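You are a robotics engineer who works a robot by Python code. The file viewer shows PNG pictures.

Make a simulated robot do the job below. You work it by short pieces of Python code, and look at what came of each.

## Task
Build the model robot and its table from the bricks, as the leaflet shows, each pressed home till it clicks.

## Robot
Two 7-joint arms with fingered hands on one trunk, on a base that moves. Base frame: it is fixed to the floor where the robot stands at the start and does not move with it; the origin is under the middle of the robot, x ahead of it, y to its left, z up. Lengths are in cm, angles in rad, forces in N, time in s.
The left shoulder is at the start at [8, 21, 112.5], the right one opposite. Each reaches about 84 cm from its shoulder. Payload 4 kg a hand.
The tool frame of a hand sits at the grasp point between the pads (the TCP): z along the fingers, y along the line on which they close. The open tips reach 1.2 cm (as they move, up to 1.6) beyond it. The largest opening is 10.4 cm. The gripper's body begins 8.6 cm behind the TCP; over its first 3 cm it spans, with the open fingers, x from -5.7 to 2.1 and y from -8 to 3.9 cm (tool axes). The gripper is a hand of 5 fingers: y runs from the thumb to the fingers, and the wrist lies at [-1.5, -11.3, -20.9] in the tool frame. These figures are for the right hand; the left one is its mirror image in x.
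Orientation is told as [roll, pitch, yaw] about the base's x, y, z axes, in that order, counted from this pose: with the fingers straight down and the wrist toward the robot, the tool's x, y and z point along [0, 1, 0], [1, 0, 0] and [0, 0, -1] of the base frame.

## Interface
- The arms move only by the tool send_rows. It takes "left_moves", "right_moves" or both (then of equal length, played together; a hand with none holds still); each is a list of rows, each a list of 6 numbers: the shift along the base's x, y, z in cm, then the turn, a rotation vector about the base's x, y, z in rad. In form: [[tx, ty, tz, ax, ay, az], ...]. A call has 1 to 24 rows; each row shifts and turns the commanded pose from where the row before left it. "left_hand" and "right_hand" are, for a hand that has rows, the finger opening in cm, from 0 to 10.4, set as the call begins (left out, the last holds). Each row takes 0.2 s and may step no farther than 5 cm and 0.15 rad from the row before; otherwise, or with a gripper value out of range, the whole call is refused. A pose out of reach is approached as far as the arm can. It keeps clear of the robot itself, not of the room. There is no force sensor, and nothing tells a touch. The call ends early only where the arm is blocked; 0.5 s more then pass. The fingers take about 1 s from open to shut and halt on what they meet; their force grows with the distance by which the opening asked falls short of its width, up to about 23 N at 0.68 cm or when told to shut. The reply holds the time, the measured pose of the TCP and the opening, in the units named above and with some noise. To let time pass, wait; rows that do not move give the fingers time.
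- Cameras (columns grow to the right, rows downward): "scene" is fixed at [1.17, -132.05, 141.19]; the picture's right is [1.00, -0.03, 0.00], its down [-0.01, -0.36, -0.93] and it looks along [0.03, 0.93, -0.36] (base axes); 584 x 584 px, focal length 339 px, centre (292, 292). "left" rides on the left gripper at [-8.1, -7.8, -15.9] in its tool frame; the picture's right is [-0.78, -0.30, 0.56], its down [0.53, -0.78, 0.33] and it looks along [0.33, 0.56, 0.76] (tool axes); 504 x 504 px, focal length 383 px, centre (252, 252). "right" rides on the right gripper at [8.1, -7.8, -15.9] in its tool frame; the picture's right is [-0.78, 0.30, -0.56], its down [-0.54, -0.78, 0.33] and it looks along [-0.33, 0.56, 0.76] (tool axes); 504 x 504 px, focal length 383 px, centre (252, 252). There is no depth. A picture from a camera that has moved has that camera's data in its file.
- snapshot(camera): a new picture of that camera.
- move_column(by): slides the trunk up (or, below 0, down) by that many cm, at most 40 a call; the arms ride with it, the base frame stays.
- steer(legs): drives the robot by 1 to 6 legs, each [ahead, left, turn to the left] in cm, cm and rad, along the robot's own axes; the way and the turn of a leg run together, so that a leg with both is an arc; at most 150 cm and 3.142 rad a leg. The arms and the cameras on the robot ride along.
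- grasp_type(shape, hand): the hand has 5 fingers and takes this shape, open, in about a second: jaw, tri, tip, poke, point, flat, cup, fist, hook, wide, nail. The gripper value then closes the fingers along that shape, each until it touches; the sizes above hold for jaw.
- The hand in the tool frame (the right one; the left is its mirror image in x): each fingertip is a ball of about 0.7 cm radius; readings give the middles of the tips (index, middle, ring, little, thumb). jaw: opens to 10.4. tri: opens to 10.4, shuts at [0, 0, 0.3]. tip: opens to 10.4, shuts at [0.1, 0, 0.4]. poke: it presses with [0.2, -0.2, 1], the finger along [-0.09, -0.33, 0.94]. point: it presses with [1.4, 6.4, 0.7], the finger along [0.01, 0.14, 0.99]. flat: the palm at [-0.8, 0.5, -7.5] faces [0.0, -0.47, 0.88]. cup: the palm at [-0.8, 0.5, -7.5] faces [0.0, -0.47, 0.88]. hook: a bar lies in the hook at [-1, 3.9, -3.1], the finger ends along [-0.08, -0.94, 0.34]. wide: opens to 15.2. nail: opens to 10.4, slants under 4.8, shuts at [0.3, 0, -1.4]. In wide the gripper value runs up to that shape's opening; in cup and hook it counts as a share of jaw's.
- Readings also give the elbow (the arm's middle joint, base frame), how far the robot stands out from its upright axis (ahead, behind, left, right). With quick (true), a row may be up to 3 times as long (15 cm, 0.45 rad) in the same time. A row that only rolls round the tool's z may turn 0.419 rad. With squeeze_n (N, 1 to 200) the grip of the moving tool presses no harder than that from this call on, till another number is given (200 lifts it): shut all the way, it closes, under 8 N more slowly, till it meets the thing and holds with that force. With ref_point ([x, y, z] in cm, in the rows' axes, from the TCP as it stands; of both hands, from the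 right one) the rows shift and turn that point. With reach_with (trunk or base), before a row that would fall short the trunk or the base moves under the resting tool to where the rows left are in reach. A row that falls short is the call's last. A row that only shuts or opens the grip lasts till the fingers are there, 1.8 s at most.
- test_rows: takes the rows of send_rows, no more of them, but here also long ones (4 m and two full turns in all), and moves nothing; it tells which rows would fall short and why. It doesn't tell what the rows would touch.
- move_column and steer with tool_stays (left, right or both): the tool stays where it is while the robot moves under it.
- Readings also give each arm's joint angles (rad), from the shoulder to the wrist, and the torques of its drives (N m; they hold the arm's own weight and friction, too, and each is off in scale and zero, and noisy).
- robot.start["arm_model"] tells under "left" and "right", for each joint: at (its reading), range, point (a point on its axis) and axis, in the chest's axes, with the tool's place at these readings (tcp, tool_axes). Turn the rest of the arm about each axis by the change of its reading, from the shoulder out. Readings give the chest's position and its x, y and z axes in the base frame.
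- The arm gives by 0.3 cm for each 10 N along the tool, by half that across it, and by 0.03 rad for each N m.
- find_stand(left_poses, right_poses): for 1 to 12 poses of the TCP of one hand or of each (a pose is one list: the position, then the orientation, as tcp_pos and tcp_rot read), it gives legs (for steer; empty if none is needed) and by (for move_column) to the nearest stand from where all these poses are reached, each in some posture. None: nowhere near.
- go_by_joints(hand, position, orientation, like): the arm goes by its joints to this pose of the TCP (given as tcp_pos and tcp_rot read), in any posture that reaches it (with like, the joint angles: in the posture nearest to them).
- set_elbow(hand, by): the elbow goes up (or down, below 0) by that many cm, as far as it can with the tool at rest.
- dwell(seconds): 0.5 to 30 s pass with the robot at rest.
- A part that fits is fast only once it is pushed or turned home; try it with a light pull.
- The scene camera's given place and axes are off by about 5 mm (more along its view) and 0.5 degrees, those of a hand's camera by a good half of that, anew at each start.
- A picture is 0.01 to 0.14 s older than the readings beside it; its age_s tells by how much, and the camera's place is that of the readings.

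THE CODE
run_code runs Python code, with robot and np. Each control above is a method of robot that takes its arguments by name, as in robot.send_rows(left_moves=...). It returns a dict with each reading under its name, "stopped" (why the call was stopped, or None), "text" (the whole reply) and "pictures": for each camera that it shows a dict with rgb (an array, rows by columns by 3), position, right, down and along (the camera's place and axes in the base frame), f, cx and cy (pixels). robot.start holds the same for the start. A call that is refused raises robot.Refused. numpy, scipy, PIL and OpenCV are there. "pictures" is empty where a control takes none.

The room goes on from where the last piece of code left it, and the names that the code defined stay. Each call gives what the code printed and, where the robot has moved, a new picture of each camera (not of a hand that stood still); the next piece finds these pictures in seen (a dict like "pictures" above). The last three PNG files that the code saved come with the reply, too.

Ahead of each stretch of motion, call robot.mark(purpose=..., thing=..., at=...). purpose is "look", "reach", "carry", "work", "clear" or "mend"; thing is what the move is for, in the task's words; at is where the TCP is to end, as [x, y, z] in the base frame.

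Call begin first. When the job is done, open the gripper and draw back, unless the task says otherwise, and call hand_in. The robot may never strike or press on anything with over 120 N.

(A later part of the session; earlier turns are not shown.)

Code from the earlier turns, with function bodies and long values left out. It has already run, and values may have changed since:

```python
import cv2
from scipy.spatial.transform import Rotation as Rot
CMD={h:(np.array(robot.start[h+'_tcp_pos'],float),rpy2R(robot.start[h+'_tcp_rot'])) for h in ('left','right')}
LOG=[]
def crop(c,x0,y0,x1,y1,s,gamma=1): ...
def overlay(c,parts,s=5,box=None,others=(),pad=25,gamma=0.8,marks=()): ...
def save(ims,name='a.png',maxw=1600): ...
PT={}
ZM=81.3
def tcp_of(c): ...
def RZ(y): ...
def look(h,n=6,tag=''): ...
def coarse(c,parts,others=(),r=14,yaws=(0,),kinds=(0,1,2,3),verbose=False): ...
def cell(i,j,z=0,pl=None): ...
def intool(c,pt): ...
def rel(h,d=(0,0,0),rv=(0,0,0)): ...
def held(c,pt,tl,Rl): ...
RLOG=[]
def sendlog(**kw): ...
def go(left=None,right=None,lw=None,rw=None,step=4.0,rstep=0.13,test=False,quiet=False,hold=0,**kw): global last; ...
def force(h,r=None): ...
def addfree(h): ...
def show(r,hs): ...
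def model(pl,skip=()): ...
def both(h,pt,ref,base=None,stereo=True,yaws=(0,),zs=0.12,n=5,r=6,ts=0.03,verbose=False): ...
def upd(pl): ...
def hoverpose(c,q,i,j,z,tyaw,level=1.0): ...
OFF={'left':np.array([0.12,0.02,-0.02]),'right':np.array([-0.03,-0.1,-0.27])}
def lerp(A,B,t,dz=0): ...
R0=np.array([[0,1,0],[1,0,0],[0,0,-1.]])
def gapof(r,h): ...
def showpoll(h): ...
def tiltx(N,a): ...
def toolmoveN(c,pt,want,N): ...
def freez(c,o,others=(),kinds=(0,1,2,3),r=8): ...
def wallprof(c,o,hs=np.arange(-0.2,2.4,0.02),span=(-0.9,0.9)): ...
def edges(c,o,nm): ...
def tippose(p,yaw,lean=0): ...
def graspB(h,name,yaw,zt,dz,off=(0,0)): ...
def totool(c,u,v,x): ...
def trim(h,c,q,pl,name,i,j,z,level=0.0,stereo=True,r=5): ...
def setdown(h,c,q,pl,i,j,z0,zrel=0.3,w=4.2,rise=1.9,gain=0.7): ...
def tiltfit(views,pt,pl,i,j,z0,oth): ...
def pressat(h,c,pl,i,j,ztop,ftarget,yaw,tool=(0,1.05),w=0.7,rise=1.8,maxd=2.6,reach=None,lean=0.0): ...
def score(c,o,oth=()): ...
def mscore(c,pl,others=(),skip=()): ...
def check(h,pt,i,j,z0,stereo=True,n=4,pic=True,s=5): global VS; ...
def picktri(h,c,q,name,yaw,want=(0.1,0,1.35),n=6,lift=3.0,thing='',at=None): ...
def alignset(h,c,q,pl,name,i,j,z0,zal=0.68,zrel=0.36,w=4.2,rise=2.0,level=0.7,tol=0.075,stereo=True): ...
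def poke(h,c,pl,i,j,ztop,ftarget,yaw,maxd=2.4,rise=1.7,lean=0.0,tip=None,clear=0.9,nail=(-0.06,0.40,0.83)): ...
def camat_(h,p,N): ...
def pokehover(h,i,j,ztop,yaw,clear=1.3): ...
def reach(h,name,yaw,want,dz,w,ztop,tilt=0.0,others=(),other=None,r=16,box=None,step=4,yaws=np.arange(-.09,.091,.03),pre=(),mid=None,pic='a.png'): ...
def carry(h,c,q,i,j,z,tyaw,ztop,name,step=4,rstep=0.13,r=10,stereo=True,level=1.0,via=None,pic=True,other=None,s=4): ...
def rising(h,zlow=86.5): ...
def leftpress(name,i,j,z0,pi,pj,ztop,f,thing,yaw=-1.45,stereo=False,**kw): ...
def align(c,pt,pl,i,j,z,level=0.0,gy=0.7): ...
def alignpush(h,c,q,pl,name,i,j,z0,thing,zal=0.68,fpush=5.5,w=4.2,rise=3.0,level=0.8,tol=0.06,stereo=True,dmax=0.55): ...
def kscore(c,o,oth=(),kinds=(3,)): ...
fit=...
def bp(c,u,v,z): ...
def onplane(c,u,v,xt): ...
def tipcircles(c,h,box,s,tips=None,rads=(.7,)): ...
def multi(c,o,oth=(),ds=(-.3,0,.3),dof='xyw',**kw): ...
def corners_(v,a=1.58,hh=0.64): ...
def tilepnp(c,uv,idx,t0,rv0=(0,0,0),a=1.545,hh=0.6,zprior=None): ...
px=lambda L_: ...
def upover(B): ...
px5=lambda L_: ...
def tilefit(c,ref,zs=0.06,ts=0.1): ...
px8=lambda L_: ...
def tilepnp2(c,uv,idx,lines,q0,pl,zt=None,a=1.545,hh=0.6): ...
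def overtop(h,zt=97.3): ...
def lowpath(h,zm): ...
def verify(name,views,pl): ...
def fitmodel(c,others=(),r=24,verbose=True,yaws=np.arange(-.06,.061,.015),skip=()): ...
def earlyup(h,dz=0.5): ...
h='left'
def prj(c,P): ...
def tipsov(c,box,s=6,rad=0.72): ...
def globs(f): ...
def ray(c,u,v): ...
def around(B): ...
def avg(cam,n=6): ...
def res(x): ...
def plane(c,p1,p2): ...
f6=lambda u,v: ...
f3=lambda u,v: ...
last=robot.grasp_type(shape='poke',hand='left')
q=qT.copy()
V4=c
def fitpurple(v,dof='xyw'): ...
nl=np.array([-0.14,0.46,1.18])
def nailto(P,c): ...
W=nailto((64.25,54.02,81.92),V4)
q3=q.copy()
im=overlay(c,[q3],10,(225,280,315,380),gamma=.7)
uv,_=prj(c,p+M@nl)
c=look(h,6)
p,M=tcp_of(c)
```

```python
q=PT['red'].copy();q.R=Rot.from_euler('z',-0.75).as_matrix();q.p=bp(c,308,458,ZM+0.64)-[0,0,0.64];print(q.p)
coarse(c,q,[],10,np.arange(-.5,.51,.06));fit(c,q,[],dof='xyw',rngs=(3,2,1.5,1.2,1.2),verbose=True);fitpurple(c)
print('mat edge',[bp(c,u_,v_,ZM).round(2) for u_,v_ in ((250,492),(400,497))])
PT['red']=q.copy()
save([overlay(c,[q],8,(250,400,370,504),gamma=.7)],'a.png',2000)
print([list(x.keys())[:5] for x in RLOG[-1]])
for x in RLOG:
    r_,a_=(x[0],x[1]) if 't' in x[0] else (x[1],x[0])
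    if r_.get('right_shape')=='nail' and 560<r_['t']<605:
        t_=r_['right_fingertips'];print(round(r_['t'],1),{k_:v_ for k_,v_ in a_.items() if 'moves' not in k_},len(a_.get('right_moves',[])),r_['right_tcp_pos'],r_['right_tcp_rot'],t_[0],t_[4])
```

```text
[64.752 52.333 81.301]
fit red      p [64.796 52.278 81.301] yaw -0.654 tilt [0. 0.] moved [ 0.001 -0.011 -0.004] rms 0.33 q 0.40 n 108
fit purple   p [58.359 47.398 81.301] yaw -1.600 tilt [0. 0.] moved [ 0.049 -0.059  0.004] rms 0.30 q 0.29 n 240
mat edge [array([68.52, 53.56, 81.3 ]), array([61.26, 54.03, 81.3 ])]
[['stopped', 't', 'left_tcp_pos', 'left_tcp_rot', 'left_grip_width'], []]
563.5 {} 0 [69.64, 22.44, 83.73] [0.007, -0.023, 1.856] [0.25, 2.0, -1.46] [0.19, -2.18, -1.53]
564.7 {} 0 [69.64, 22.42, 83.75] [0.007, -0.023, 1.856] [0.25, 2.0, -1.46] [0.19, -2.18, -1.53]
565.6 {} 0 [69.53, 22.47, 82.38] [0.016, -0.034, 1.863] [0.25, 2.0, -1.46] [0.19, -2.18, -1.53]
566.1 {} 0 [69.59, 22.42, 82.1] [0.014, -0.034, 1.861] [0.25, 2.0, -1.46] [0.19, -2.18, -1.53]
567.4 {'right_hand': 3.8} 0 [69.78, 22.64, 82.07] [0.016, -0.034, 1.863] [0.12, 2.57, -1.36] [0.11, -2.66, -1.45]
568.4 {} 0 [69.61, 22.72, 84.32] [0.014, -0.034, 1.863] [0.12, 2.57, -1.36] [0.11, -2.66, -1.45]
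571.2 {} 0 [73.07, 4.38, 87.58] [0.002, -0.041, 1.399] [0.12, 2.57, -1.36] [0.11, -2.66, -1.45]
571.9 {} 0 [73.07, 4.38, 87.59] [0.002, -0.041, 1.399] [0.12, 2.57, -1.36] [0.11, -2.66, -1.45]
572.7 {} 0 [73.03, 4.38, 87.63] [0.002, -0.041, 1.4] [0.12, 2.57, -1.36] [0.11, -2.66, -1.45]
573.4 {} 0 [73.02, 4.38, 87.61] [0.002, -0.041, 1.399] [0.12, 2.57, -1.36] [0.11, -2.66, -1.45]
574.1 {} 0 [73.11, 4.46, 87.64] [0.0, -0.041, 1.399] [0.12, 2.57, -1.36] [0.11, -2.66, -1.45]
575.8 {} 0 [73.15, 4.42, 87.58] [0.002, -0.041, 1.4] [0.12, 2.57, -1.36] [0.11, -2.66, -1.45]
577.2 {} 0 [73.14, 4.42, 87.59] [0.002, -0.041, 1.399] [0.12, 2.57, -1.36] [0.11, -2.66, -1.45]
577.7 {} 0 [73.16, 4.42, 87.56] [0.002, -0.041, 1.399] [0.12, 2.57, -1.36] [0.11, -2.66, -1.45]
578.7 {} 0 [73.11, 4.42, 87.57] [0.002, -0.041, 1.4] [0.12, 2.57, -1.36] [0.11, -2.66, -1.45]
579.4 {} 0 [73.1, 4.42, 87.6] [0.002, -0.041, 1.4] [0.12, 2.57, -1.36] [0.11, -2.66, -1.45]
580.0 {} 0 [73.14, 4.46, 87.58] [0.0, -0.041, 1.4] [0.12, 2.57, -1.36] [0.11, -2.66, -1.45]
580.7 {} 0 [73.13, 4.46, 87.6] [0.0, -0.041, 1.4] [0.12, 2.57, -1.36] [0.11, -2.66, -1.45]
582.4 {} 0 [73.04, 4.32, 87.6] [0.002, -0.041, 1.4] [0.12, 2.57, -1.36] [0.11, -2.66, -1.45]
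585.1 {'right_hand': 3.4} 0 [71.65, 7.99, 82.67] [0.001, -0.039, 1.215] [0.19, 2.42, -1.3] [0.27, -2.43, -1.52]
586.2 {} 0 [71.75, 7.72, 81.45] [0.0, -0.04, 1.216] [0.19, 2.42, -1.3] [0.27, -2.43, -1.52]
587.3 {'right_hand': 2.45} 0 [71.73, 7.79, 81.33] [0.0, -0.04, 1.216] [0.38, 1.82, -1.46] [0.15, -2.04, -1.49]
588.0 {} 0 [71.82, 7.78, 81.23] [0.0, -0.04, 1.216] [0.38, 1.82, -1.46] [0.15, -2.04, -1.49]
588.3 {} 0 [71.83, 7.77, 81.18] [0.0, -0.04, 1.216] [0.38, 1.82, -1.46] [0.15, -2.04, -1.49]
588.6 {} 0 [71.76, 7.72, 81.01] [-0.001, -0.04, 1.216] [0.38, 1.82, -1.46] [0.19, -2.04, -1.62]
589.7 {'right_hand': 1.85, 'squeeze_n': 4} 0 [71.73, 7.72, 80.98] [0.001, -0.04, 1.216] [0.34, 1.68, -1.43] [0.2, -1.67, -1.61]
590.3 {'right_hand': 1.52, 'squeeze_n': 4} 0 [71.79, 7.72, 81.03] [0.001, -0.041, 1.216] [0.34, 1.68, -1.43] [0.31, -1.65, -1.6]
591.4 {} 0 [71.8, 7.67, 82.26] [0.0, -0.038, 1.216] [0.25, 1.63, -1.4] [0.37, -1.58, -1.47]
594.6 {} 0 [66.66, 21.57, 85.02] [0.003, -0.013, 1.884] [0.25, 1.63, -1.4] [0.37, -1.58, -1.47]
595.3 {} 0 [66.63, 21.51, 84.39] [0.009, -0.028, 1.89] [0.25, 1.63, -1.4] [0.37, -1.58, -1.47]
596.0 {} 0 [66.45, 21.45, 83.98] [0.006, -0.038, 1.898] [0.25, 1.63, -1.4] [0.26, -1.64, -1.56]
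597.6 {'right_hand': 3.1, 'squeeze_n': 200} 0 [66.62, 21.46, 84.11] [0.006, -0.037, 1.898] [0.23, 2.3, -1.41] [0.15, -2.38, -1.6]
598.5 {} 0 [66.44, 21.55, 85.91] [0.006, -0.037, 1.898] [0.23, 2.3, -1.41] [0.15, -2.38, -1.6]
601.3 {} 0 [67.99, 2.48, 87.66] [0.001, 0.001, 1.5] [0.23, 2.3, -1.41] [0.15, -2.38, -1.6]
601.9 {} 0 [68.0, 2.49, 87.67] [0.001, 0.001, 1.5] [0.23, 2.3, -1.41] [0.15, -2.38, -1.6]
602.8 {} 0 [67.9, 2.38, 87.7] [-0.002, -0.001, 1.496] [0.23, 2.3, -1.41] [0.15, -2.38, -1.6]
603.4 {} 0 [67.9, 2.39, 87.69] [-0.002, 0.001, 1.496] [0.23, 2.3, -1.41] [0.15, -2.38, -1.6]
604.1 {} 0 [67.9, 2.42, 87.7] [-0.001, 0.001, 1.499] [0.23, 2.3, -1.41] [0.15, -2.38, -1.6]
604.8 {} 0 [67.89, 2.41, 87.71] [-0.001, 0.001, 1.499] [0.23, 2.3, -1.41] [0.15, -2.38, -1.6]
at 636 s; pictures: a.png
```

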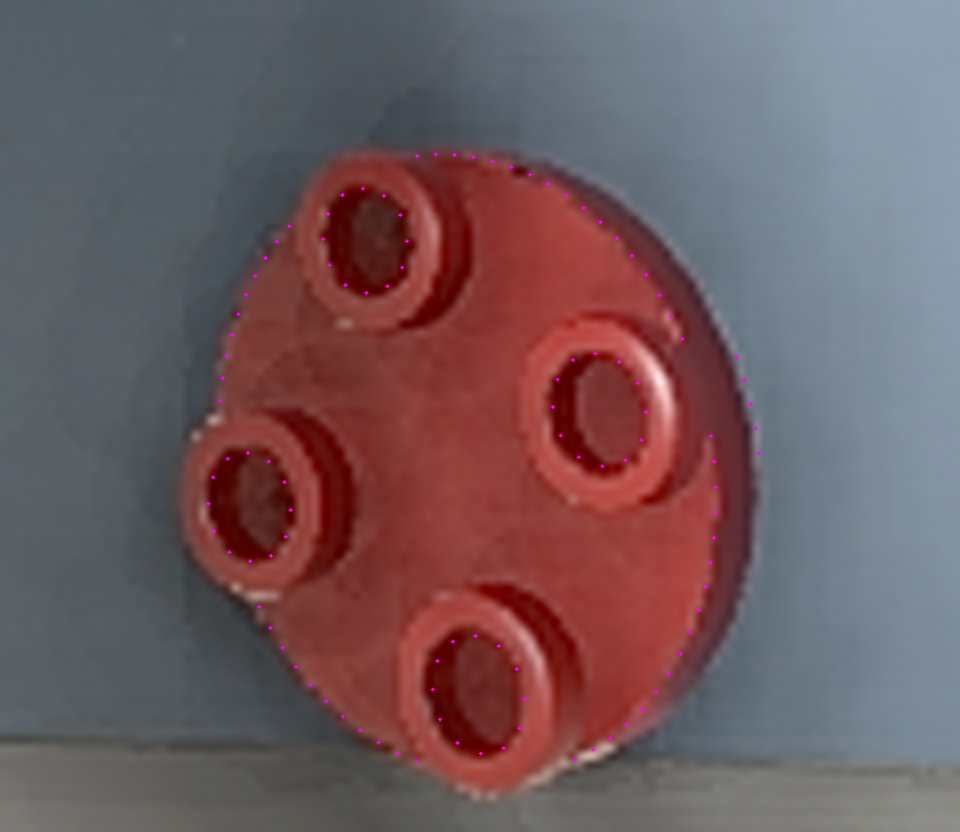

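```python
for n_,v in enumerate(LOG):
    if v['h']=='right' and n_>300 and n_<330:
        p,M=tcp_of(v);g_=v['tips'][0][1]-v['tips'][4][1]
        if p[1]<10 and p[2]<83.5:
            t=PT['tan'].copy();t.R=Rot.from_euler('z',1.216+np.pi/2).as_matrix();t.p=p+M@np.array([0.3,0,0]);t.p[2]=max(ZM,t.p[2]) if p[2]>82 and g_<3.5 else ZM
            coarse(v,t,[],14,np.arange(-.06,.061,.03));fit(v,t,[],dof='xyw',rngs=(3,2,1.5,1.2,1.2));a_=intool(v,t)[0];fit(v,t,[],dof='xyzuvw',rngs=(2,1.5,1.2,1.2))
            print(n_,p.round(2),round(g_,2),a_,intool(v,t)[0],v['tips'][[0,4]].tolist())
```

```text
fit tan      p [71.505  7.667 81.301] yaw 2.785 tilt [0. 0.] moved [ 0.04   0.009 -0.001] rms 0.26 q 0.46 n 276
fit tan      p [71.56   7.728 81.152] yaw 2.789 tilt [ 0. -0.] moved [ 0.055  0.061 -0.149  0.     0.     0.004] rms 0.20 q 0.55 n 280
315 [71.62  7.94 82.72] 4.85 [ 0.016 -0.354  1.408] [-0.014 -0.284  1.56 ] [[0.19, 2.42, -1.3], [0.27, -2.43, -1.52]]
fit tan      p [71.552  7.675 81.301] yaw 2.786 tilt [0. 0.] moved [ 0.019 -0.006 -0.   ] rms 0.24 q 0.47 n 275
fit tan      p [71.597  7.73  81.185] yaw 2.788 tilt [-0.001 -0.003] moved [ 0.045  0.053 -0.116  0.003 -0.001  0.002] rms 0.21 q 0.52 n 277
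317 [71.7   7.61 81.46] 4.85 [0.161 0.006 0.156] [0.138 0.069 0.274] [[0.19, 2.42, -1.3], [0.27, -2.43, -1.52]]
fit tan      p [71.714  7.701 81.301] yaw 2.786 tilt [0. 0.] moved [-0.007 -0.001 -0.   ] rms 0.27 q 0.43 n 252
fit tan      p [71.772  7.766 81.149] yaw 2.787 tilt [-0.001 -0.003] moved [ 0.057  0.063 -0.152  0.003 -0.001  0.   ] rms 0.19 q 0.52 n 256
318 [71.95  7.69 81.16] 3.86 [ 0.221 -0.061 -0.14 ] [0.19  0.014 0.015] [[0.38, 1.82, -1.46], [0.19, -2.04, -1.62]]
fit tan      p [71.717  7.684 81.301] yaw 2.790 tilt [0. 0.] moved [0.02  0.032 0.003] rms 0.24 q 0.47 n 237
fit tan      p [71.774  7.748 81.16 ] yaw 2.790 tilt [-0.003 -0.005] moved [ 0.054  0.06  -0.141  0.005 -0.003  0.   ] rms 0.19 q 0.53 n 238
319 [71.92  7.68 81.14] 3.35 [ 0.192 -0.065 -0.169] [ 0.162  0.009 -0.025] [[0.34, 1.68, -1.43], [0.2, -1.67, -1.61]]
fit tan      p [71.56   7.661 82.393] yaw 2.766 tilt [0. 0.] moved [0.014 0.019 0.009] rms 0.21 q 0.47 n 243
fit tan      p [71.603  7.698 82.314] yaw 2.763 tilt [-0.011 -0.006] moved [ 0.036  0.033 -0.079  0.006 -0.011 -0.003] rms 0.20 q 0.49 n 244
320 [71.88  7.6  82.39] 3.21 [ 0.327 -0.051 -0.002] [ 0.299 -0.005  0.078] [[0.25, 1.63, -1.4], [0.37, -1.58, -1.47]]
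at 636 s; pictures: none, as the robot has not moved
```

```python
o=PT['red'];NV=tiltx(RZ(-0.654),-0.04);wantV=np.array([-0.27,-0.05,-0.1])
B=(o.p-NV@wantV+[0,0,1.3]+OFF[h]+[0.1,0,0.08],NV)
robot.mark(purpose='mend',thing='red round plate',at=[float(v) for v in o.p-NV@wantV])
A=CMD[h];m1=lerp(A,B,0.25);m1[0][2]=85.0;m2=lerp(A,B,1.0);m2[0][2]=85.5
go(left=[m1,m2],step=2.5)
last=robot.grasp_type(shape='nail',hand='left')
go(left=[(B[0]+[0,0,1.3],NV),B],lw=2.25,step=0.6,hold=1,squeeze_n=200)
print(last['left_fingertips']);addfree(h)
c=look(h,6);q=o.copy();coarse(c,q,[],8,np.arange(-.06,.061,.03));fit(c,q,[],dof='xyw',rngs=(3,2,1.5,1.2,1.2),verbose=True);print('in tool',intool(c,q)[0]);fitpurple(c)
save([overlay(c,[q],6,(200,230,340,420),gamma=.7)],'a.png',2000)
```

```text
left t 637.9 pos [64.77 52.48 85.36] rot [ 0.001 -0.04  -0.658] err [-0.45  0.   -0.14] [ 0.001 -0.001 -0.004] w 0.01 F [-0.  -0.2 -0.2] el [ 26.  63. 103.] 
left t 640.7 pos [65.09 52.53 82.41] rot [ 0.    -0.04  -0.661] err [-0.13  0.05 -0.15] [-0.    -0.    -0.007] w 2.61 F [0.2 0.1 0. ] el [ 26.  63. 102.] 
[[-0.19, 1.87, -1.36], [0.89, -0.39, -4.72], [2.48, -0.68, -5.49], [3.64, -0.77, -6.28], [-0.24, -2.16, -1.46]]
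fit red      p [64.815 52.2   81.301] yaw -0.660 tilt [0. 0.] moved [ 0.047 -0.009 -0.006] rms 0.31 q 0.39 n 97
in tool [-0.338 -0.045  1.207]
fit purple   p [58.313 47.32  81.301] yaw -1.600 tilt [0. 0.] moved [ 0.008 -0.049  0.003] rms 0.29 q 0.36 n 240
at 641 s; pictures: scene, left, a.png
```

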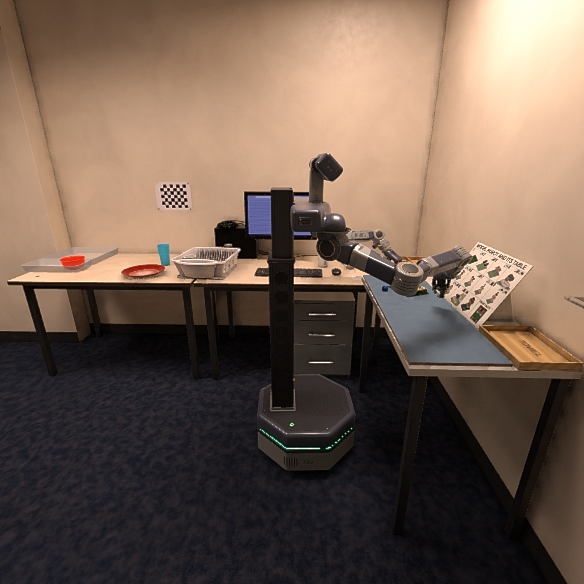

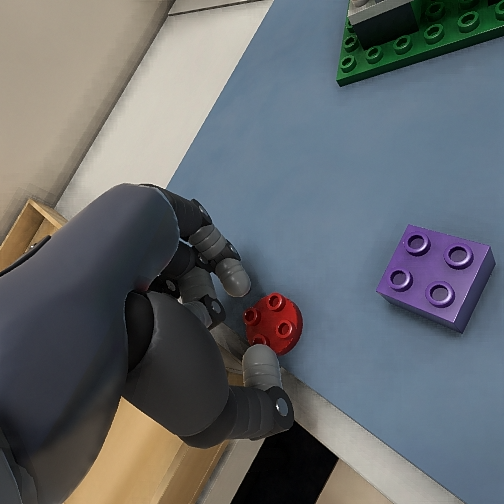

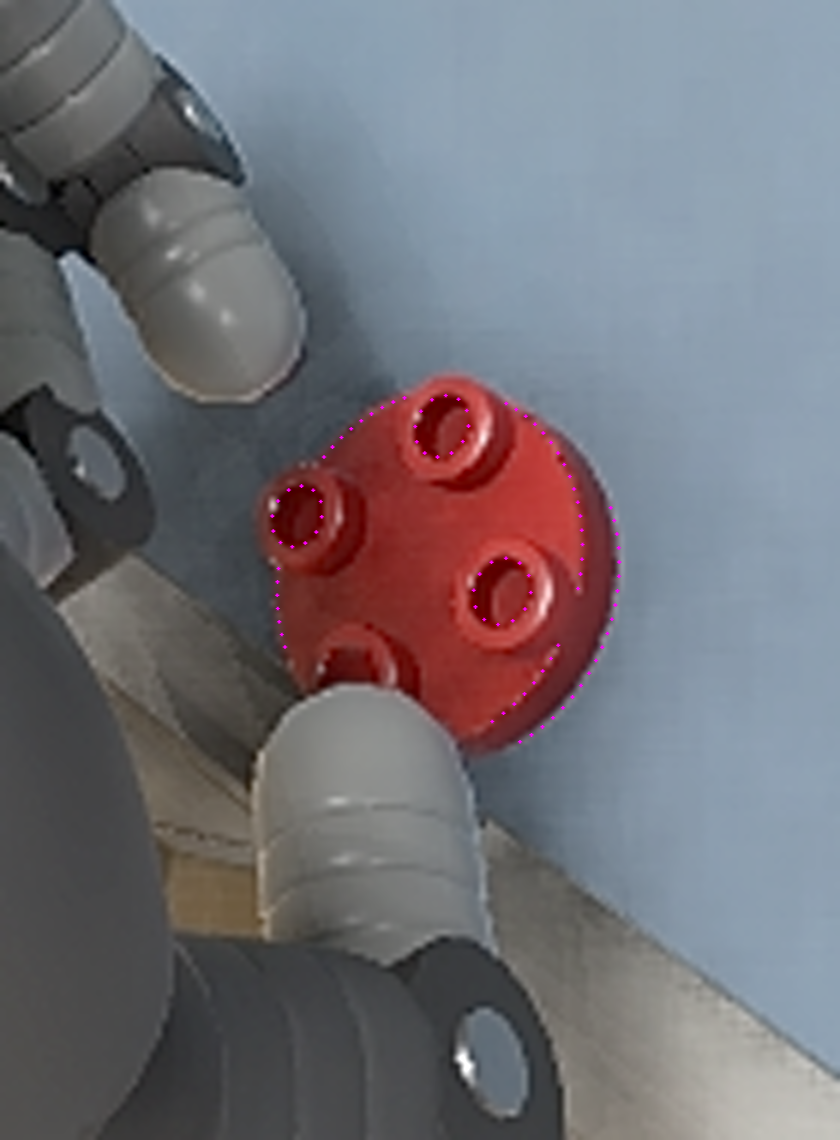

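```python
PT['red']=q.copy()
go(left=[toolmoveN(c,q,(-0.26,-0.05,0.3),NV)],step=0.5,hold=1)
print(last['left_fingertips'],last['left_grip_width']);addfree(h)
c=look(h,6);q=PT['red'].copy();coarse(c,q,[],4,(0,));fit(c,q,[],dof='xyw',rngs=(3,2,1.5,1.2,1.2),verbose=True);print('in tool',intool(c,q)[0]);fitpurple(c)
save([overlay(c,[q],6,(200,230,340,420),gamma=.7),tipsov(c,(200,230,340,420))],'a.png',2000)
```

```text
left t 641.4 pos [64.85 52.51 81.55] rot [-0.001 -0.039 -0.65 ] err [-0.36  0.11 -0.11] [ 0.001  0.002 -0.004] w 2.26 F [-0.1 -0.2  0.2] el [ 26.  63. 101.] 
[[-0.16, 1.8, -1.46], [0.89, -0.4, -4.7], [2.48, -0.68, -5.49], [3.58, -0.77, -6.14], [-0.24, -1.89, -1.53]] 2.26
fit red      p [64.855 52.404 81.301] yaw -0.672 tilt [0. 0.] moved [ 0.04  -0.018 -0.012] rms 0.34 q 0.36 n 94
in tool [-0.269 -0.011  0.393]
fit purple   p [58.378 47.523 81.301] yaw -1.599 tilt [0. 0.] moved [ 0.034 -0.029  0.004] rms 0.31 q 0.34 n 240
at 641 s; pictures: scene, left, a.png
```

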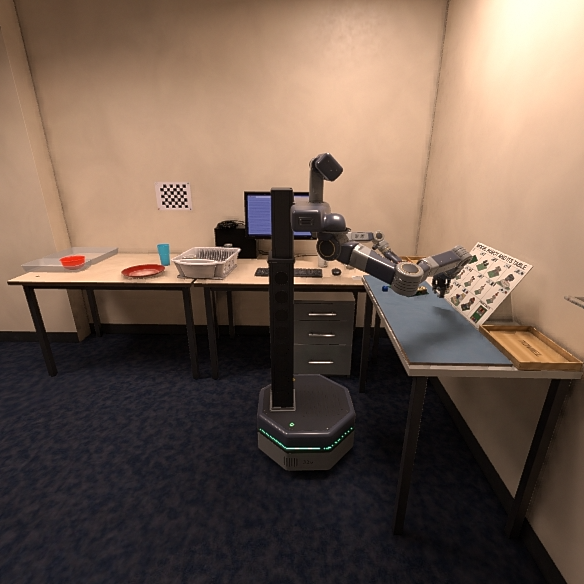

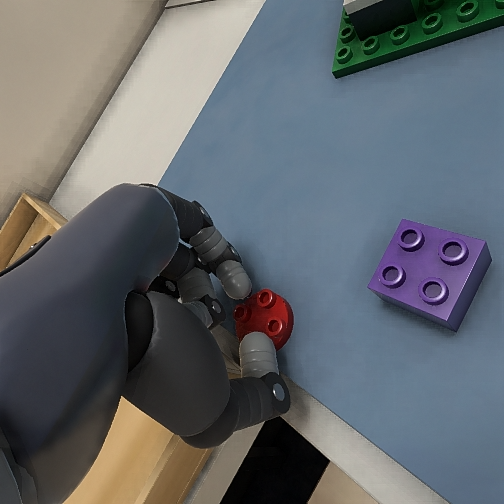

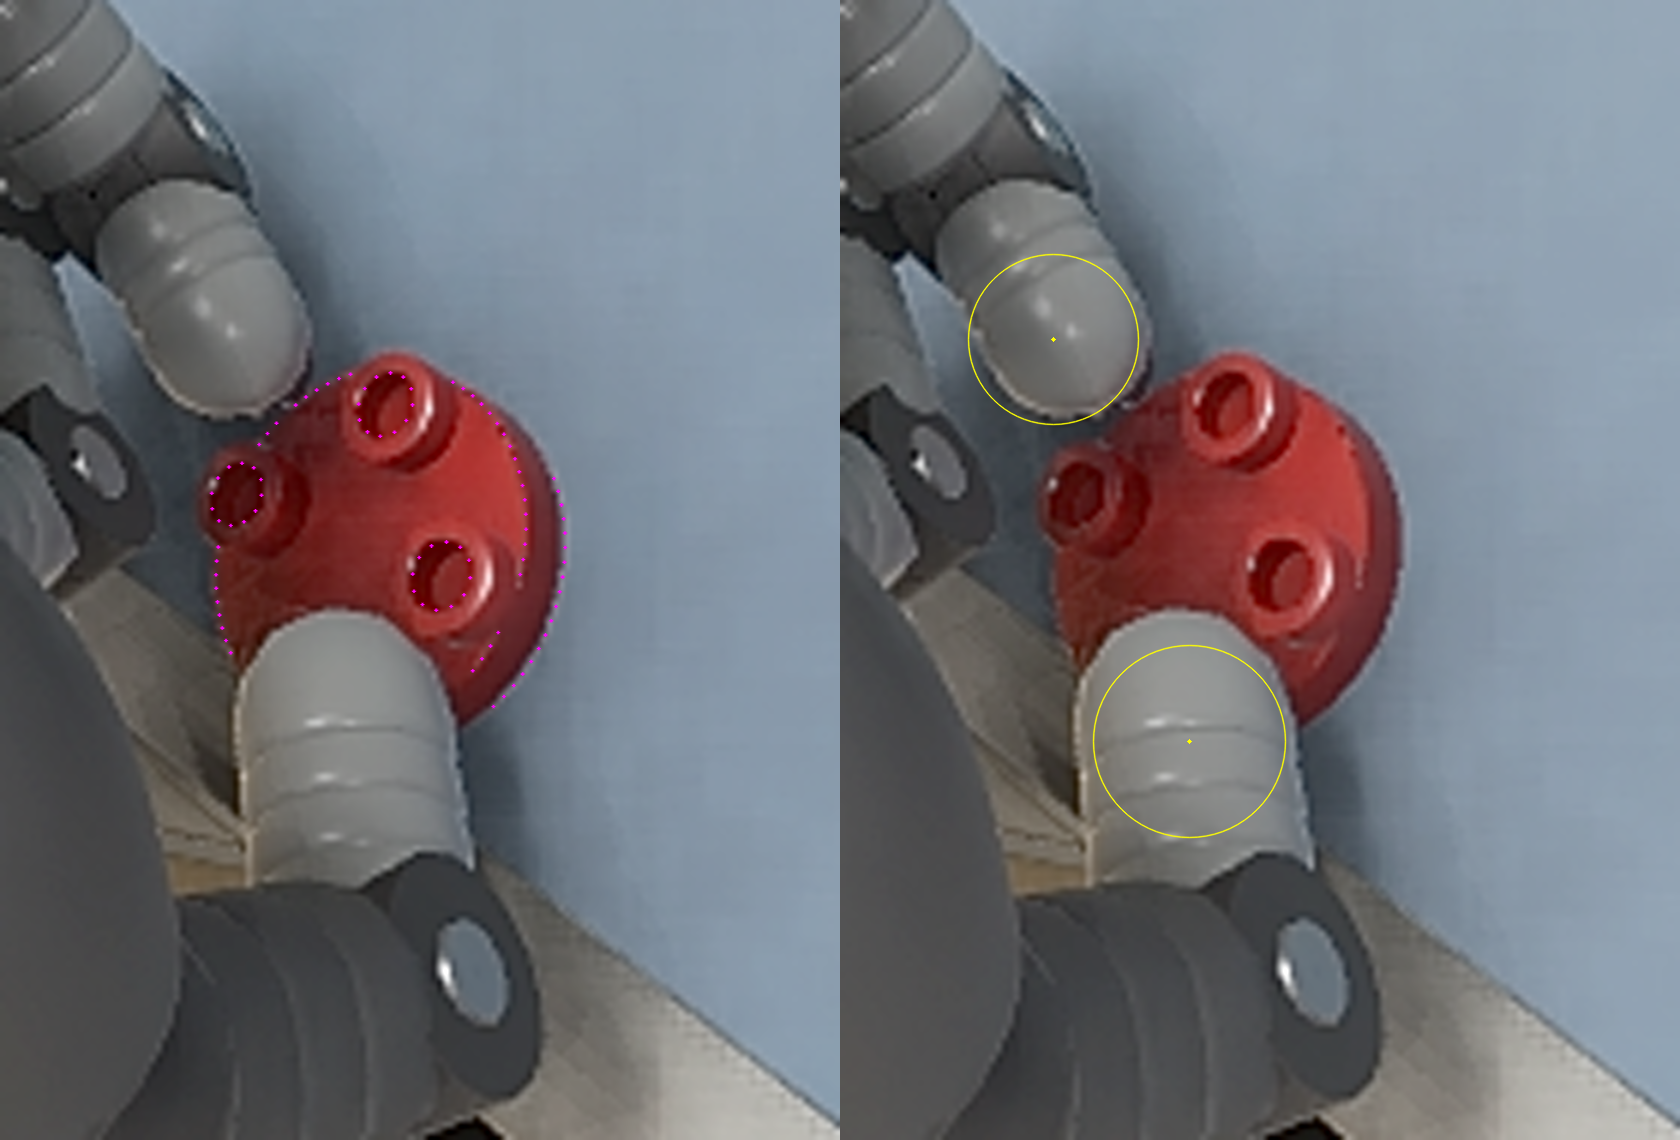

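```python
PT['red']=q.copy()
go(left=[rel(h,(0,0,-0.47))],step=0.3,hold=1)
print(last['left_fingertips'],last['left_grip_width'],force(h))
c=look(h,6);q=PT['red'].copy();coarse(c,q,[],4,(0,));fit(c,q,[],dof='xyw',rngs=(3,2,1.5,1.2,1.2),verbose=True);print('in tool',intool(c,q)[0]);fitpurple(c)
save([overlay(c,[q],8,(210,250,320,390),gamma=.7)],'a.png',2000)
```

```text
left t 642.3 pos [64.89 52.58 81.  ] rot [ 0.001 -0.038 -0.651] err [-0.32  0.18 -0.19] [ 0.003  0.002 -0.005] w 2.28 F [-0.2  0.7  2.8] el [ 26.  62. 101.] 
[[-0.14, 1.91, -1.3], [0.89, -0.4, -4.7], [2.48, -0.68, -5.49], [3.58, -0.77, -6.14], [-0.24, -1.89, -1.53]] 2.28 [-0.2  0.7  2.8]
fit red      p [64.758 52.359 81.301] yaw -0.662 tilt [0. 0.] moved [0.014 0.005 0.01 ] rms 0.35 q 0.34 n 89
in tool [-0.238  0.006 -0.033]
fit purple   p [58.269 47.469 81.301] yaw -1.597 tilt [0. 0.] moved [ 0.008 -0.012  0.007] rms 0.28 q 0.38 n 240
at 642 s; pictures: scene, left, a.png
```

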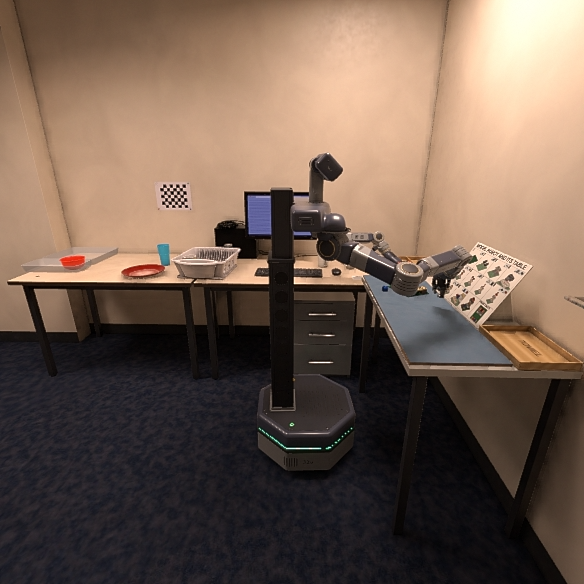

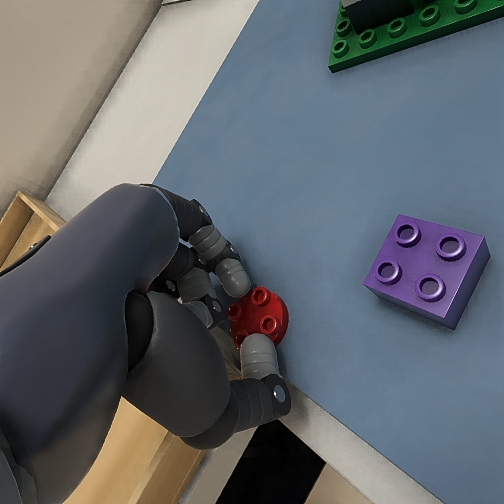

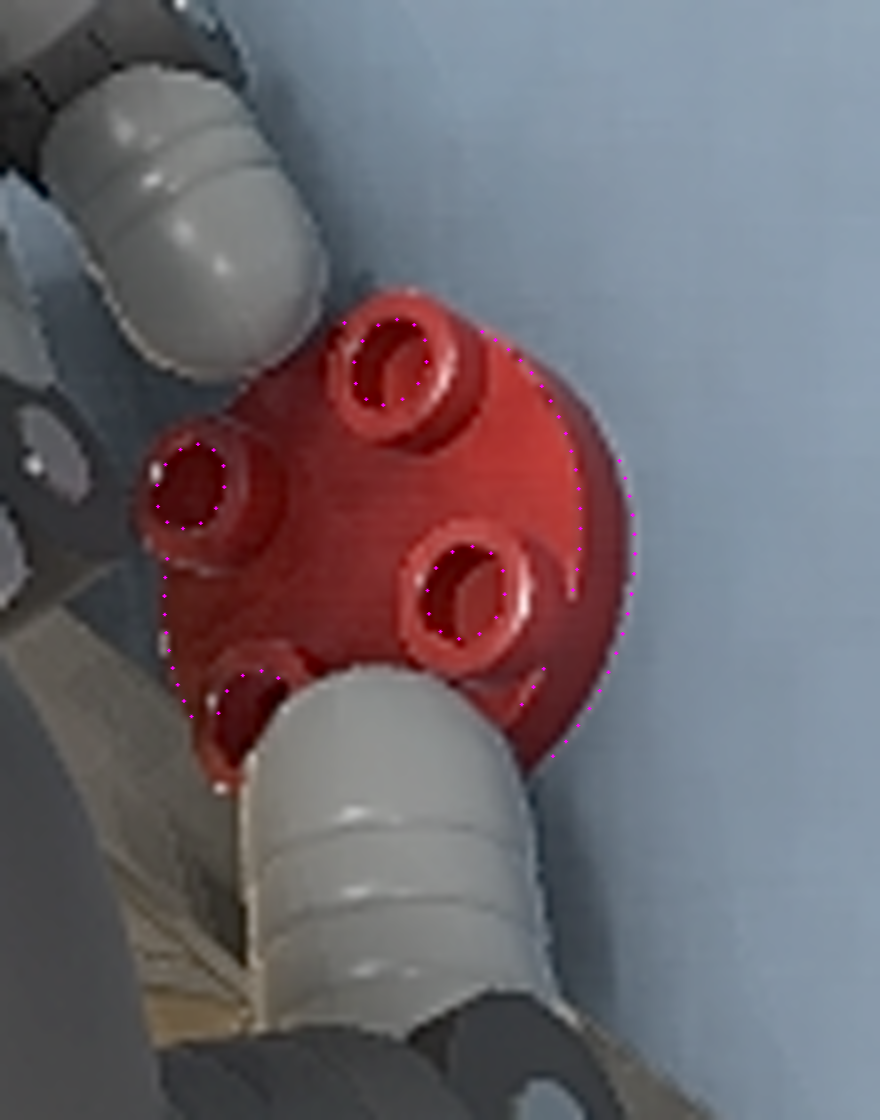

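```python
PT['red']=q.copy()
go(left=[rel(h,(0,0,0.07))],lw=1.85,squeeze_n=4,step=0.3)
print(last['left_fingertips'],last['left_grip_width'],force(h))
c=look(h,6);q=PT['red'].copy();coarse(c,q,[],4,(0,));fit(c,q,[],dof='xyw',rngs=(3,2,1.5,1.2,1.2),verbose=True);print('in tool',intool(c,q)[0]);fitpurple(c)
save([overlay(c,[q],8,(210,250,320,390),gamma=.6)],'a.png',2000)
```

```text
left t 643.0 pos [64.95 52.48 81.2 ] rot [-0.002 -0.037 -0.654] err [-0.26  0.08 -0.06] [ 0.002  0.004 -0.008] w 2.05 F [-0.   0.1  0.4] el [ 26.  63. 101.] 
[[-0.33, 1.54, -1.5], [0.73, -0.36, -5.05], [2.5, -0.71, -5.85], [3.65, -0.8, -6.41], [-0.25, -1.58, -1.65]] 2.05 [-0.   0.1  0.4]
fit red      p [64.874 52.189 81.301] yaw -0.660 tilt [0. 0.] moved [ 0.034 -0.044  0.002] rms 0.30 q 0.37 n 76
in tool [-0.333  0.111 -0.059]
fit purple   p [58.388 47.406 81.301] yaw -1.597 tilt [0. 0.] moved [ 0.031 -0.025  0.006] rms 0.29 q 0.37 n 240
at 643 s; pictures: scene, a.png
```

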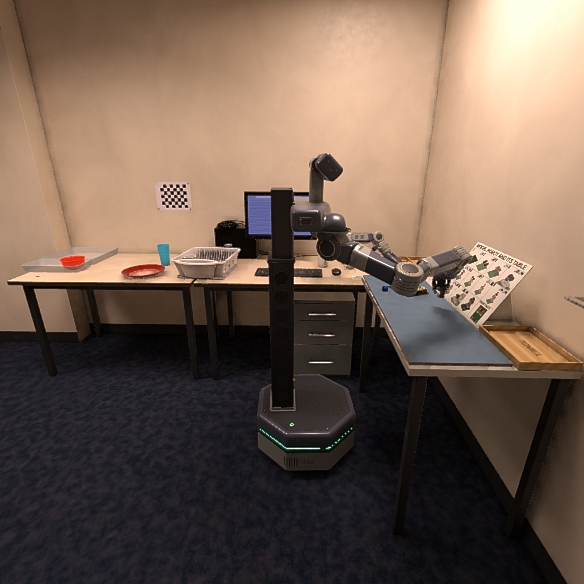

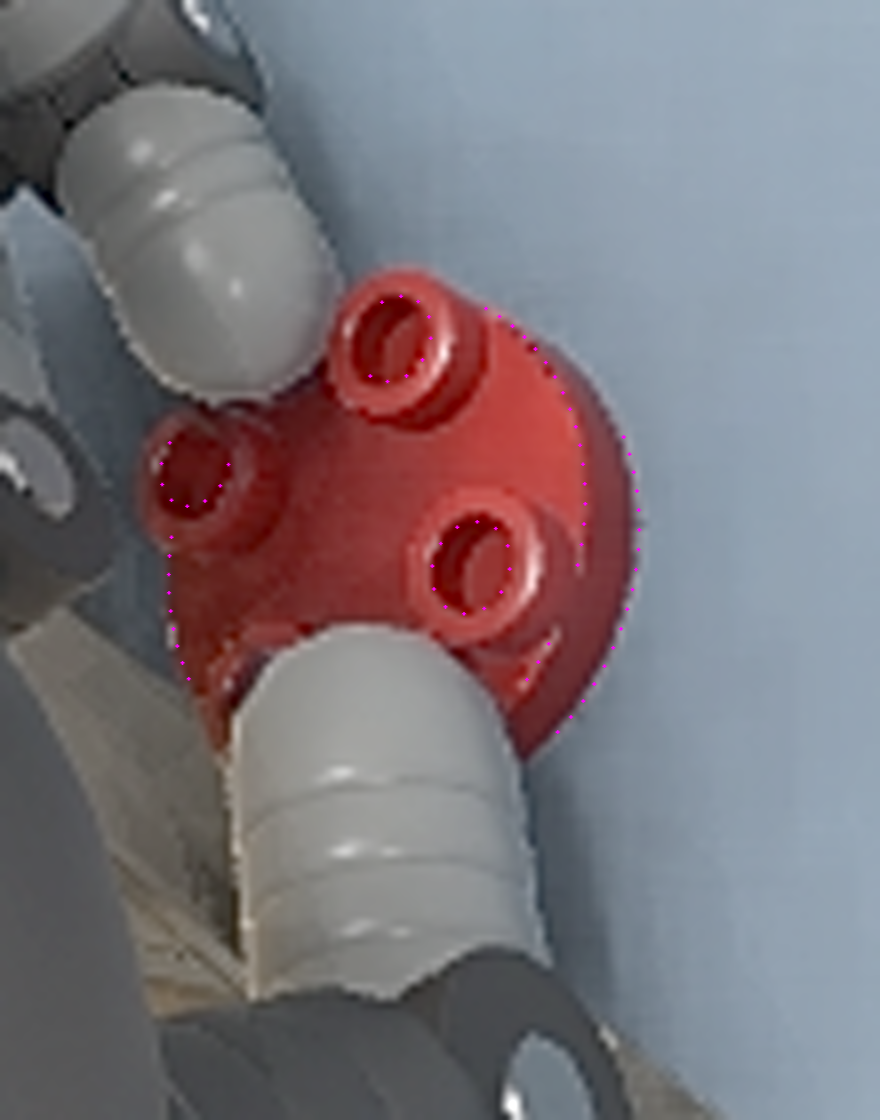

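```python
PT['red']=q.copy()
go(left=[rel(h,(0,0,-0.05))],lw=1.5,squeeze_n=4,step=0.3,hold=1)
print(last['left_fingertips'],last['left_grip_width'],force(h))
c=look(h,6);q=PT['red'].copy();coarse(c,q,[],4,(0,));fit(c,q,[],dof='xyw',rngs=(3,2,1.5,1.2,1.2));print('in tool',intool(c,q)[0])
im1=overlay(c,[q],8,(210,250,320,390),gamma=.6);ref=intool(c,q);PT['red']=q.copy()
if gapof(last,h)>2.85:
    robot.mark(purpose='carry',thing='red round plate',at=[float(v) for v in cell(2.5,0.5,2.9)])
    go(left=[rel(h,(0,-0.2,0.5)),rel(h,(0,-1.0,0.9))],step=0.6)
    print(last['left_fingertips'],last['left_grip_width'])
    c=look(h,6);q=held(c,PT['red'],*ref);coarse(c,q,[],5,(0,));fit(c,q,[],dof='xyzuvw',prior={'z':.1,'u':.05,'v':.05},rngs=(3,2,1.5,1.2,1.2));print('in tool',intool(c,q)[0])
save([im1,overlay(c,[q],8,(210,250,320,390),gamma=.6)],'a.png',2000)
```

```text
left t 643.6 pos [64.97 52.38 81.09] rot [ 0.    -0.039 -0.653] err [-0.24 -0.02 -0.12] [ 0.002  0.001 -0.007] w 1.78 F [ 0.2 -0.2 -0.1] el [ 26.  63. 101.] 
[[-0.27, 1.65, -1.36], [0.82, -0.27, -5.49], [2.49, -0.65, -6.22], [3.63, -0.67, -6.74], [-0.25, -1.58, -1.65]] 1.78 [ 0.2 -0.2 -0.1]
fit red      p [64.724 52.249 81.301] yaw -0.643 tilt [0. 0.] moved [0.014 0.023 0.017] rms 0.36 q 0.33 n 76
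in tool [-0.396 -0.02  -0.197]
left t 644.7 pos [65.08 51.6  81.97] rot [-0.001 -0.037 -0.653] err [-0.13  0.2  -0.14] [ 0.002  0.004 -0.007] w 1.77 F [-0.3  0.1  0.6] el [ 26.  63. 102.] 
[[-0.27, 1.65, -1.36], [0.96, -0.3, -5.44], [2.45, -0.6, -6.08], [3.61, -0.69, -6.69], [-0.25, -1.58, -1.65]] 1.77
fit red      p [64.826 51.128 82.432] yaw -0.644 tilt [ 0.    -0.004] moved [ 0.043 -0.033 -0.003  0.004  0.002 -0.001] rms 0.28 q 0.37 n 76
in tool [-0.394  0.031 -0.192]
at 645 s; pictures: scene, left, a.png
```

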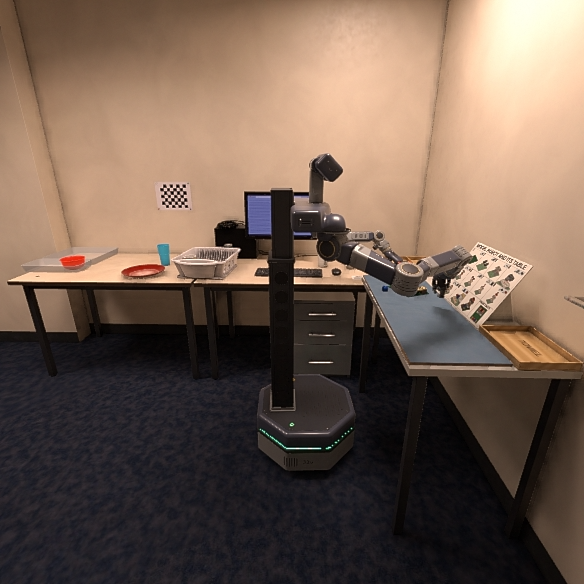

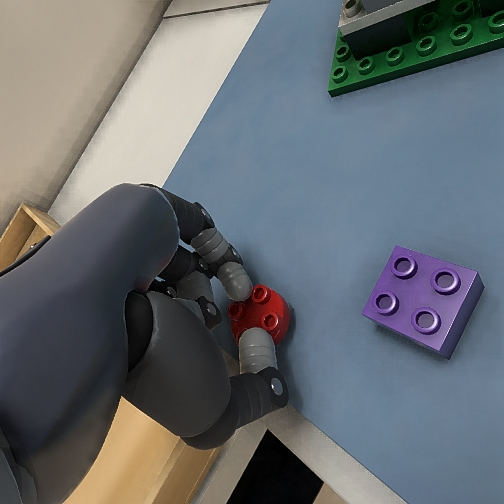

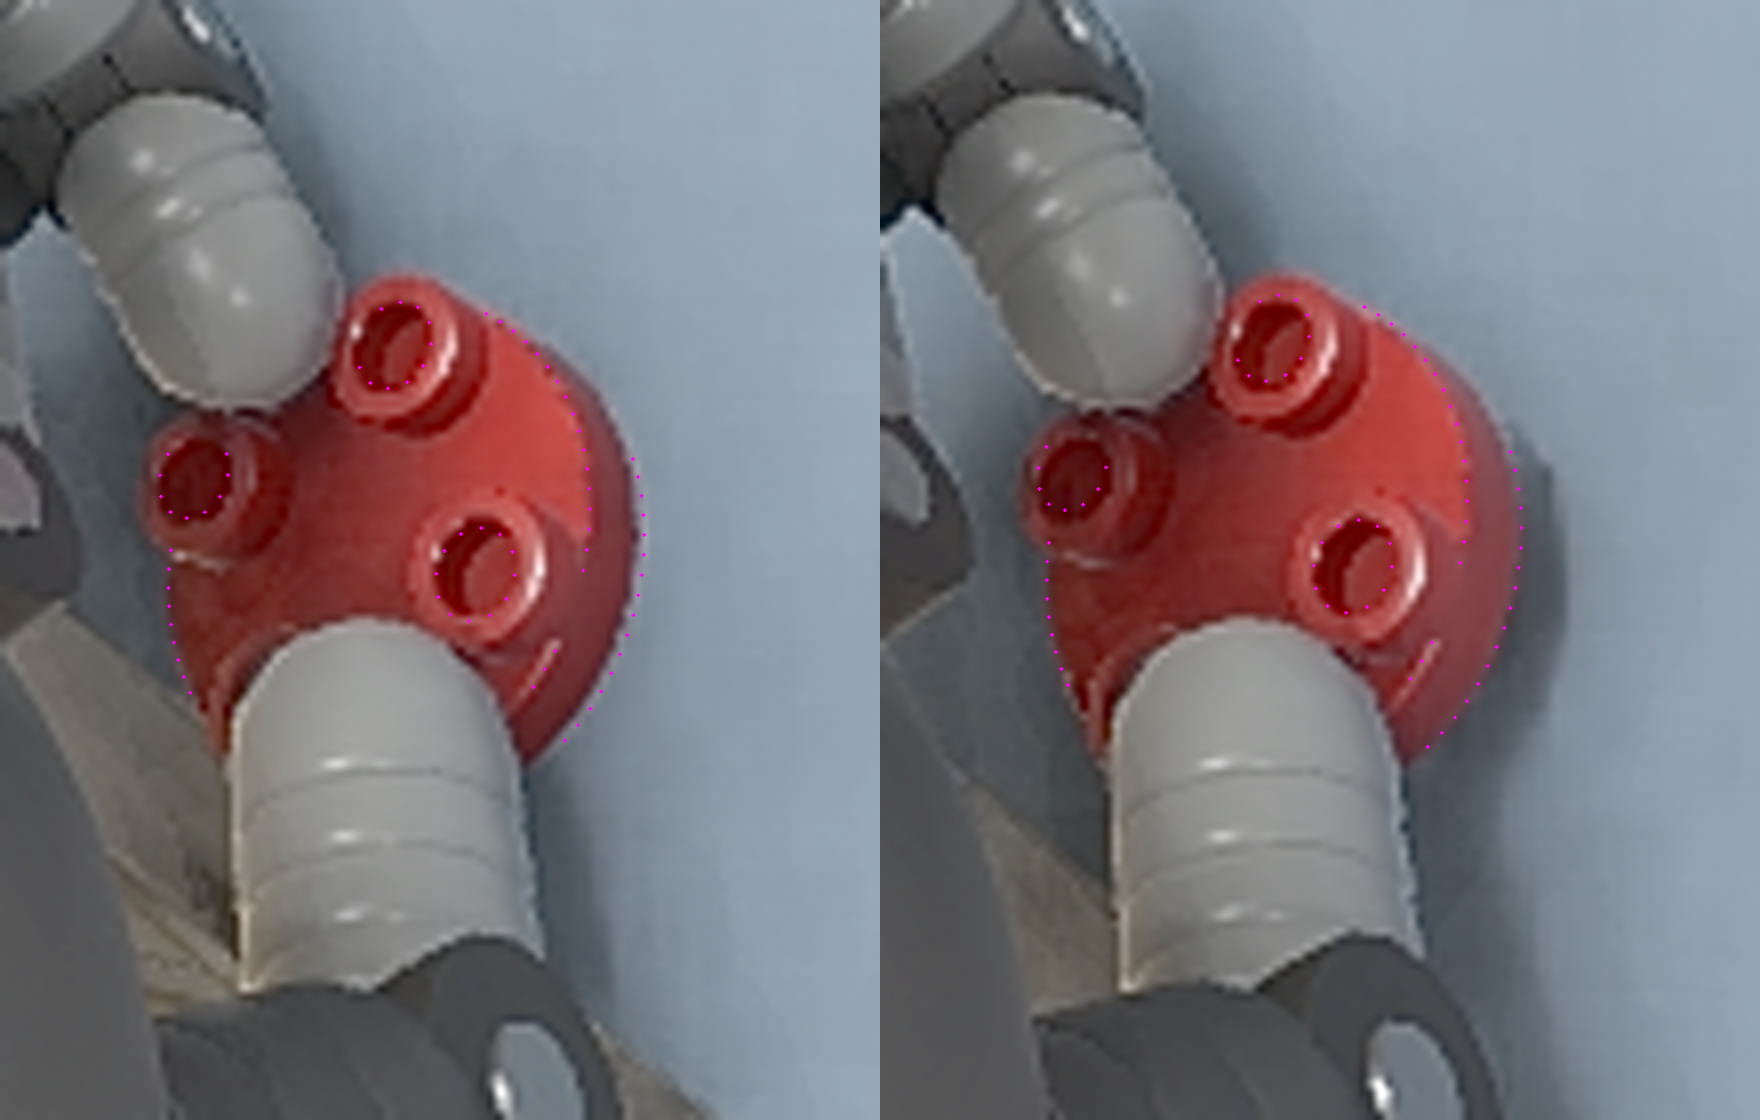

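```python
from scipy.interpolate import PchipInterpolator,CubicSpline
PT['red']=q.copy()
def smoothpath(h,pts,B,n=24,ramp=4,t0=0.05,t1=0.92):
    A=CMD[h];P=np.array([A[0]]+[np.array(p_,float) for p_ in pts]+[B[0]]);s=np.r_[0,np.cumsum(np.linalg.norm(np.diff(P,axis=0),axis=1))]
    fx=CubicSpline(s,P[:,:2],bc_type='natural');fz=PchipInterpolator(s,P[:,2])
    v=np.minimum(np.minimum(np.arange(1,n+1)/(ramp+.0),np.arange(n,0,-1)/(ramp+.0)),1);u=np.cumsum(v)/v.sum();out=[]
    for x in u:
        w=lerp(A,B,float(np.clip((x-t0)/(t1-t0),0,1)));out.append((np.r_[fx(x*s[-1]),fz(x*s[-1])],w[1]))
    return out
def sendpath(h,wp,test=False,**kw):
    global last
    rows=[];a=CMD[h]
    for w in wp: rows.append([float(x) for x in np.r_[w[0]-a[0],Rot.from_matrix(w[1]@a[1].T).as_rotvec()]]);a=w
    if test: print(np.round(rows,2));print(robot.test_rows(**{h+'_moves':rows})['text']);return
    last=sendlog(**{h+'_moves':rows},**kw);CMD[h]=wp[-1];show(last,{h:wp})
    if last['stopped']: raise RuntimeError(last['text'])
Bt=hoverpose(c,q,2.5,0.5,2.56+1.2,0.33);print(Bt[0],Rot.from_matrix(Bt[1]@R0.T).as_euler('xyz'))
wpR=smoothpath(h,[(64.9,49.3,82.9),(63.5,46.3,84.0),(60.5,43.8,84.8),(55.3,41,85.1),(50.9,37,85.2),(49.4,31,85.2),(51,23.5,85.3),(55.5,18.9,85.7),(61,19.0,86.0)],Bt)
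sendpath(h,wpR,test=True)
```

```text
[65.538 21.59  85.376] [-0.003 -0.041  0.323]
[[-0.06 -0.58  0.23  0.    0.    0.  ]
 [-0.17 -1.16  0.44  0.    0.    0.  ]
 [-0.52 -1.71  0.64 -0.    0.    0.02]
 [-1.28 -2.03  0.72 -0.    0.    0.05]
 [-1.87 -1.6   0.55 -0.    0.    0.05]
 [-2.15 -1.27  0.23 -0.    0.    0.05]
 [-2.22 -1.14  0.13 -0.    0.    0.05]
 [-2.2  -1.25  0.07 -0.    0.    0.05]
 [-2.04 -1.53  0.06 -0.    0.    0.05]
 [-1.65 -1.88  0.03 -0.    0.    0.05]
 [-1.05 -2.26  0.   -0.    0.    0.05]
 [-0.5  -2.5   0.   -0.    0.    0.05]
 [-0.09 -2.56  0.   -0.    0.    0.05]
 [ 0.27 -2.51  0.02 -0.    0.    0.05]
 [ 0.67 -2.43  0.04 -0.    0.    0.05]
 [ 1.11 -2.32  0.06 -0.    0.    0.05]
 [ 1.56 -2.07  0.16 -0.    0.    0.05]
 [ 2.01 -1.49  0.18 -0.    0.    0.05]
 [ 2.41 -0.61  0.17 -0.    0.    0.05]
 [ 2.56  0.23  0.15 -0.    0.    0.05]
 [ 2.37  0.88 -0.04 -0.    0.    0.04]
 [ 1.61  0.94 -0.22  0.    0.    0.  ]
 [ 1.03  0.7  -0.22  0.    0.    0.  ]
 [ 0.51  0.36 -0.12  0.    0.    0.  ]]
every row is in reach
left fingertips at the last pose, as now bent (base frame): [[66.8, 21.8, 86.8], [64.5, 22.4, 90.7], [63.6, 23.8, 91.3], [63.1, 24.9, 91.9], [63.8, 20.8, 86.8]]
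at 645 s; pictures: scene
```

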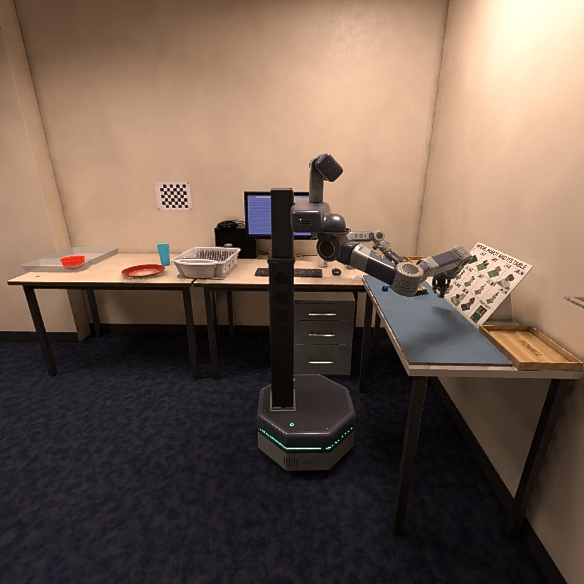

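```python
ref=intool(c,q)
sendpath(h,wpR);print(last['left_fingertips'],last['left_grip_width'])
c,q,pl,k=both(h,PT['red'],ref,yaws=(-0.04,0,0.04),zs=0.15,ts=0.04,r=10,stereo=True,n=4);upd(pl)
save([overlay(v,[q],7,others=model(pl),gamma=.7) for v in (c,k)],'a.png',2000)
```

```text
left t 650.4 pos [65.17 21.73 85.37] rot [-0.006 -0.044  0.315] err [-0.37  0.14 -0.01] [-0.002 -0.003 -0.008] w 1.72 F [-0.6  0.   1.1] el [43. 45. 95.] 
[[-0.27, 1.65, -1.36], [0.77, -0.3, -5.52], [2.52, -0.54, -6.2], [3.59, -0.75, -6.84], [-0.17, -1.63, -1.52]] 1.72
fit red      p [65.372 21.108 85.594] yaw 0.364 tilt [-0.004  0.011] moved [ 0.023  0.078 -0.024 -0.009 -0.001 -0.002] rms 0.42 q 0.25 n 77
   mono   i 2.316 j 0.557 z 3.804 yaw 0.030 tilt [0.011 0.002] in tool [-0.368 -0.    -0.169]
fit red      p [65.449 21.238 85.359] yaw 0.366 tilt [-0.009  0.018] moved [ 0.074  0.135 -0.235 -0.007 -0.004  0.002] rms 0.32 q 0.31 n 172
   stereo i 2.388 j 0.618 z 3.569 yaw 0.032 tilt [0.019 0.004] in tool [-0.267  0.103  0.07 ]
at 650 s; pictures: scene, left, a.png
```

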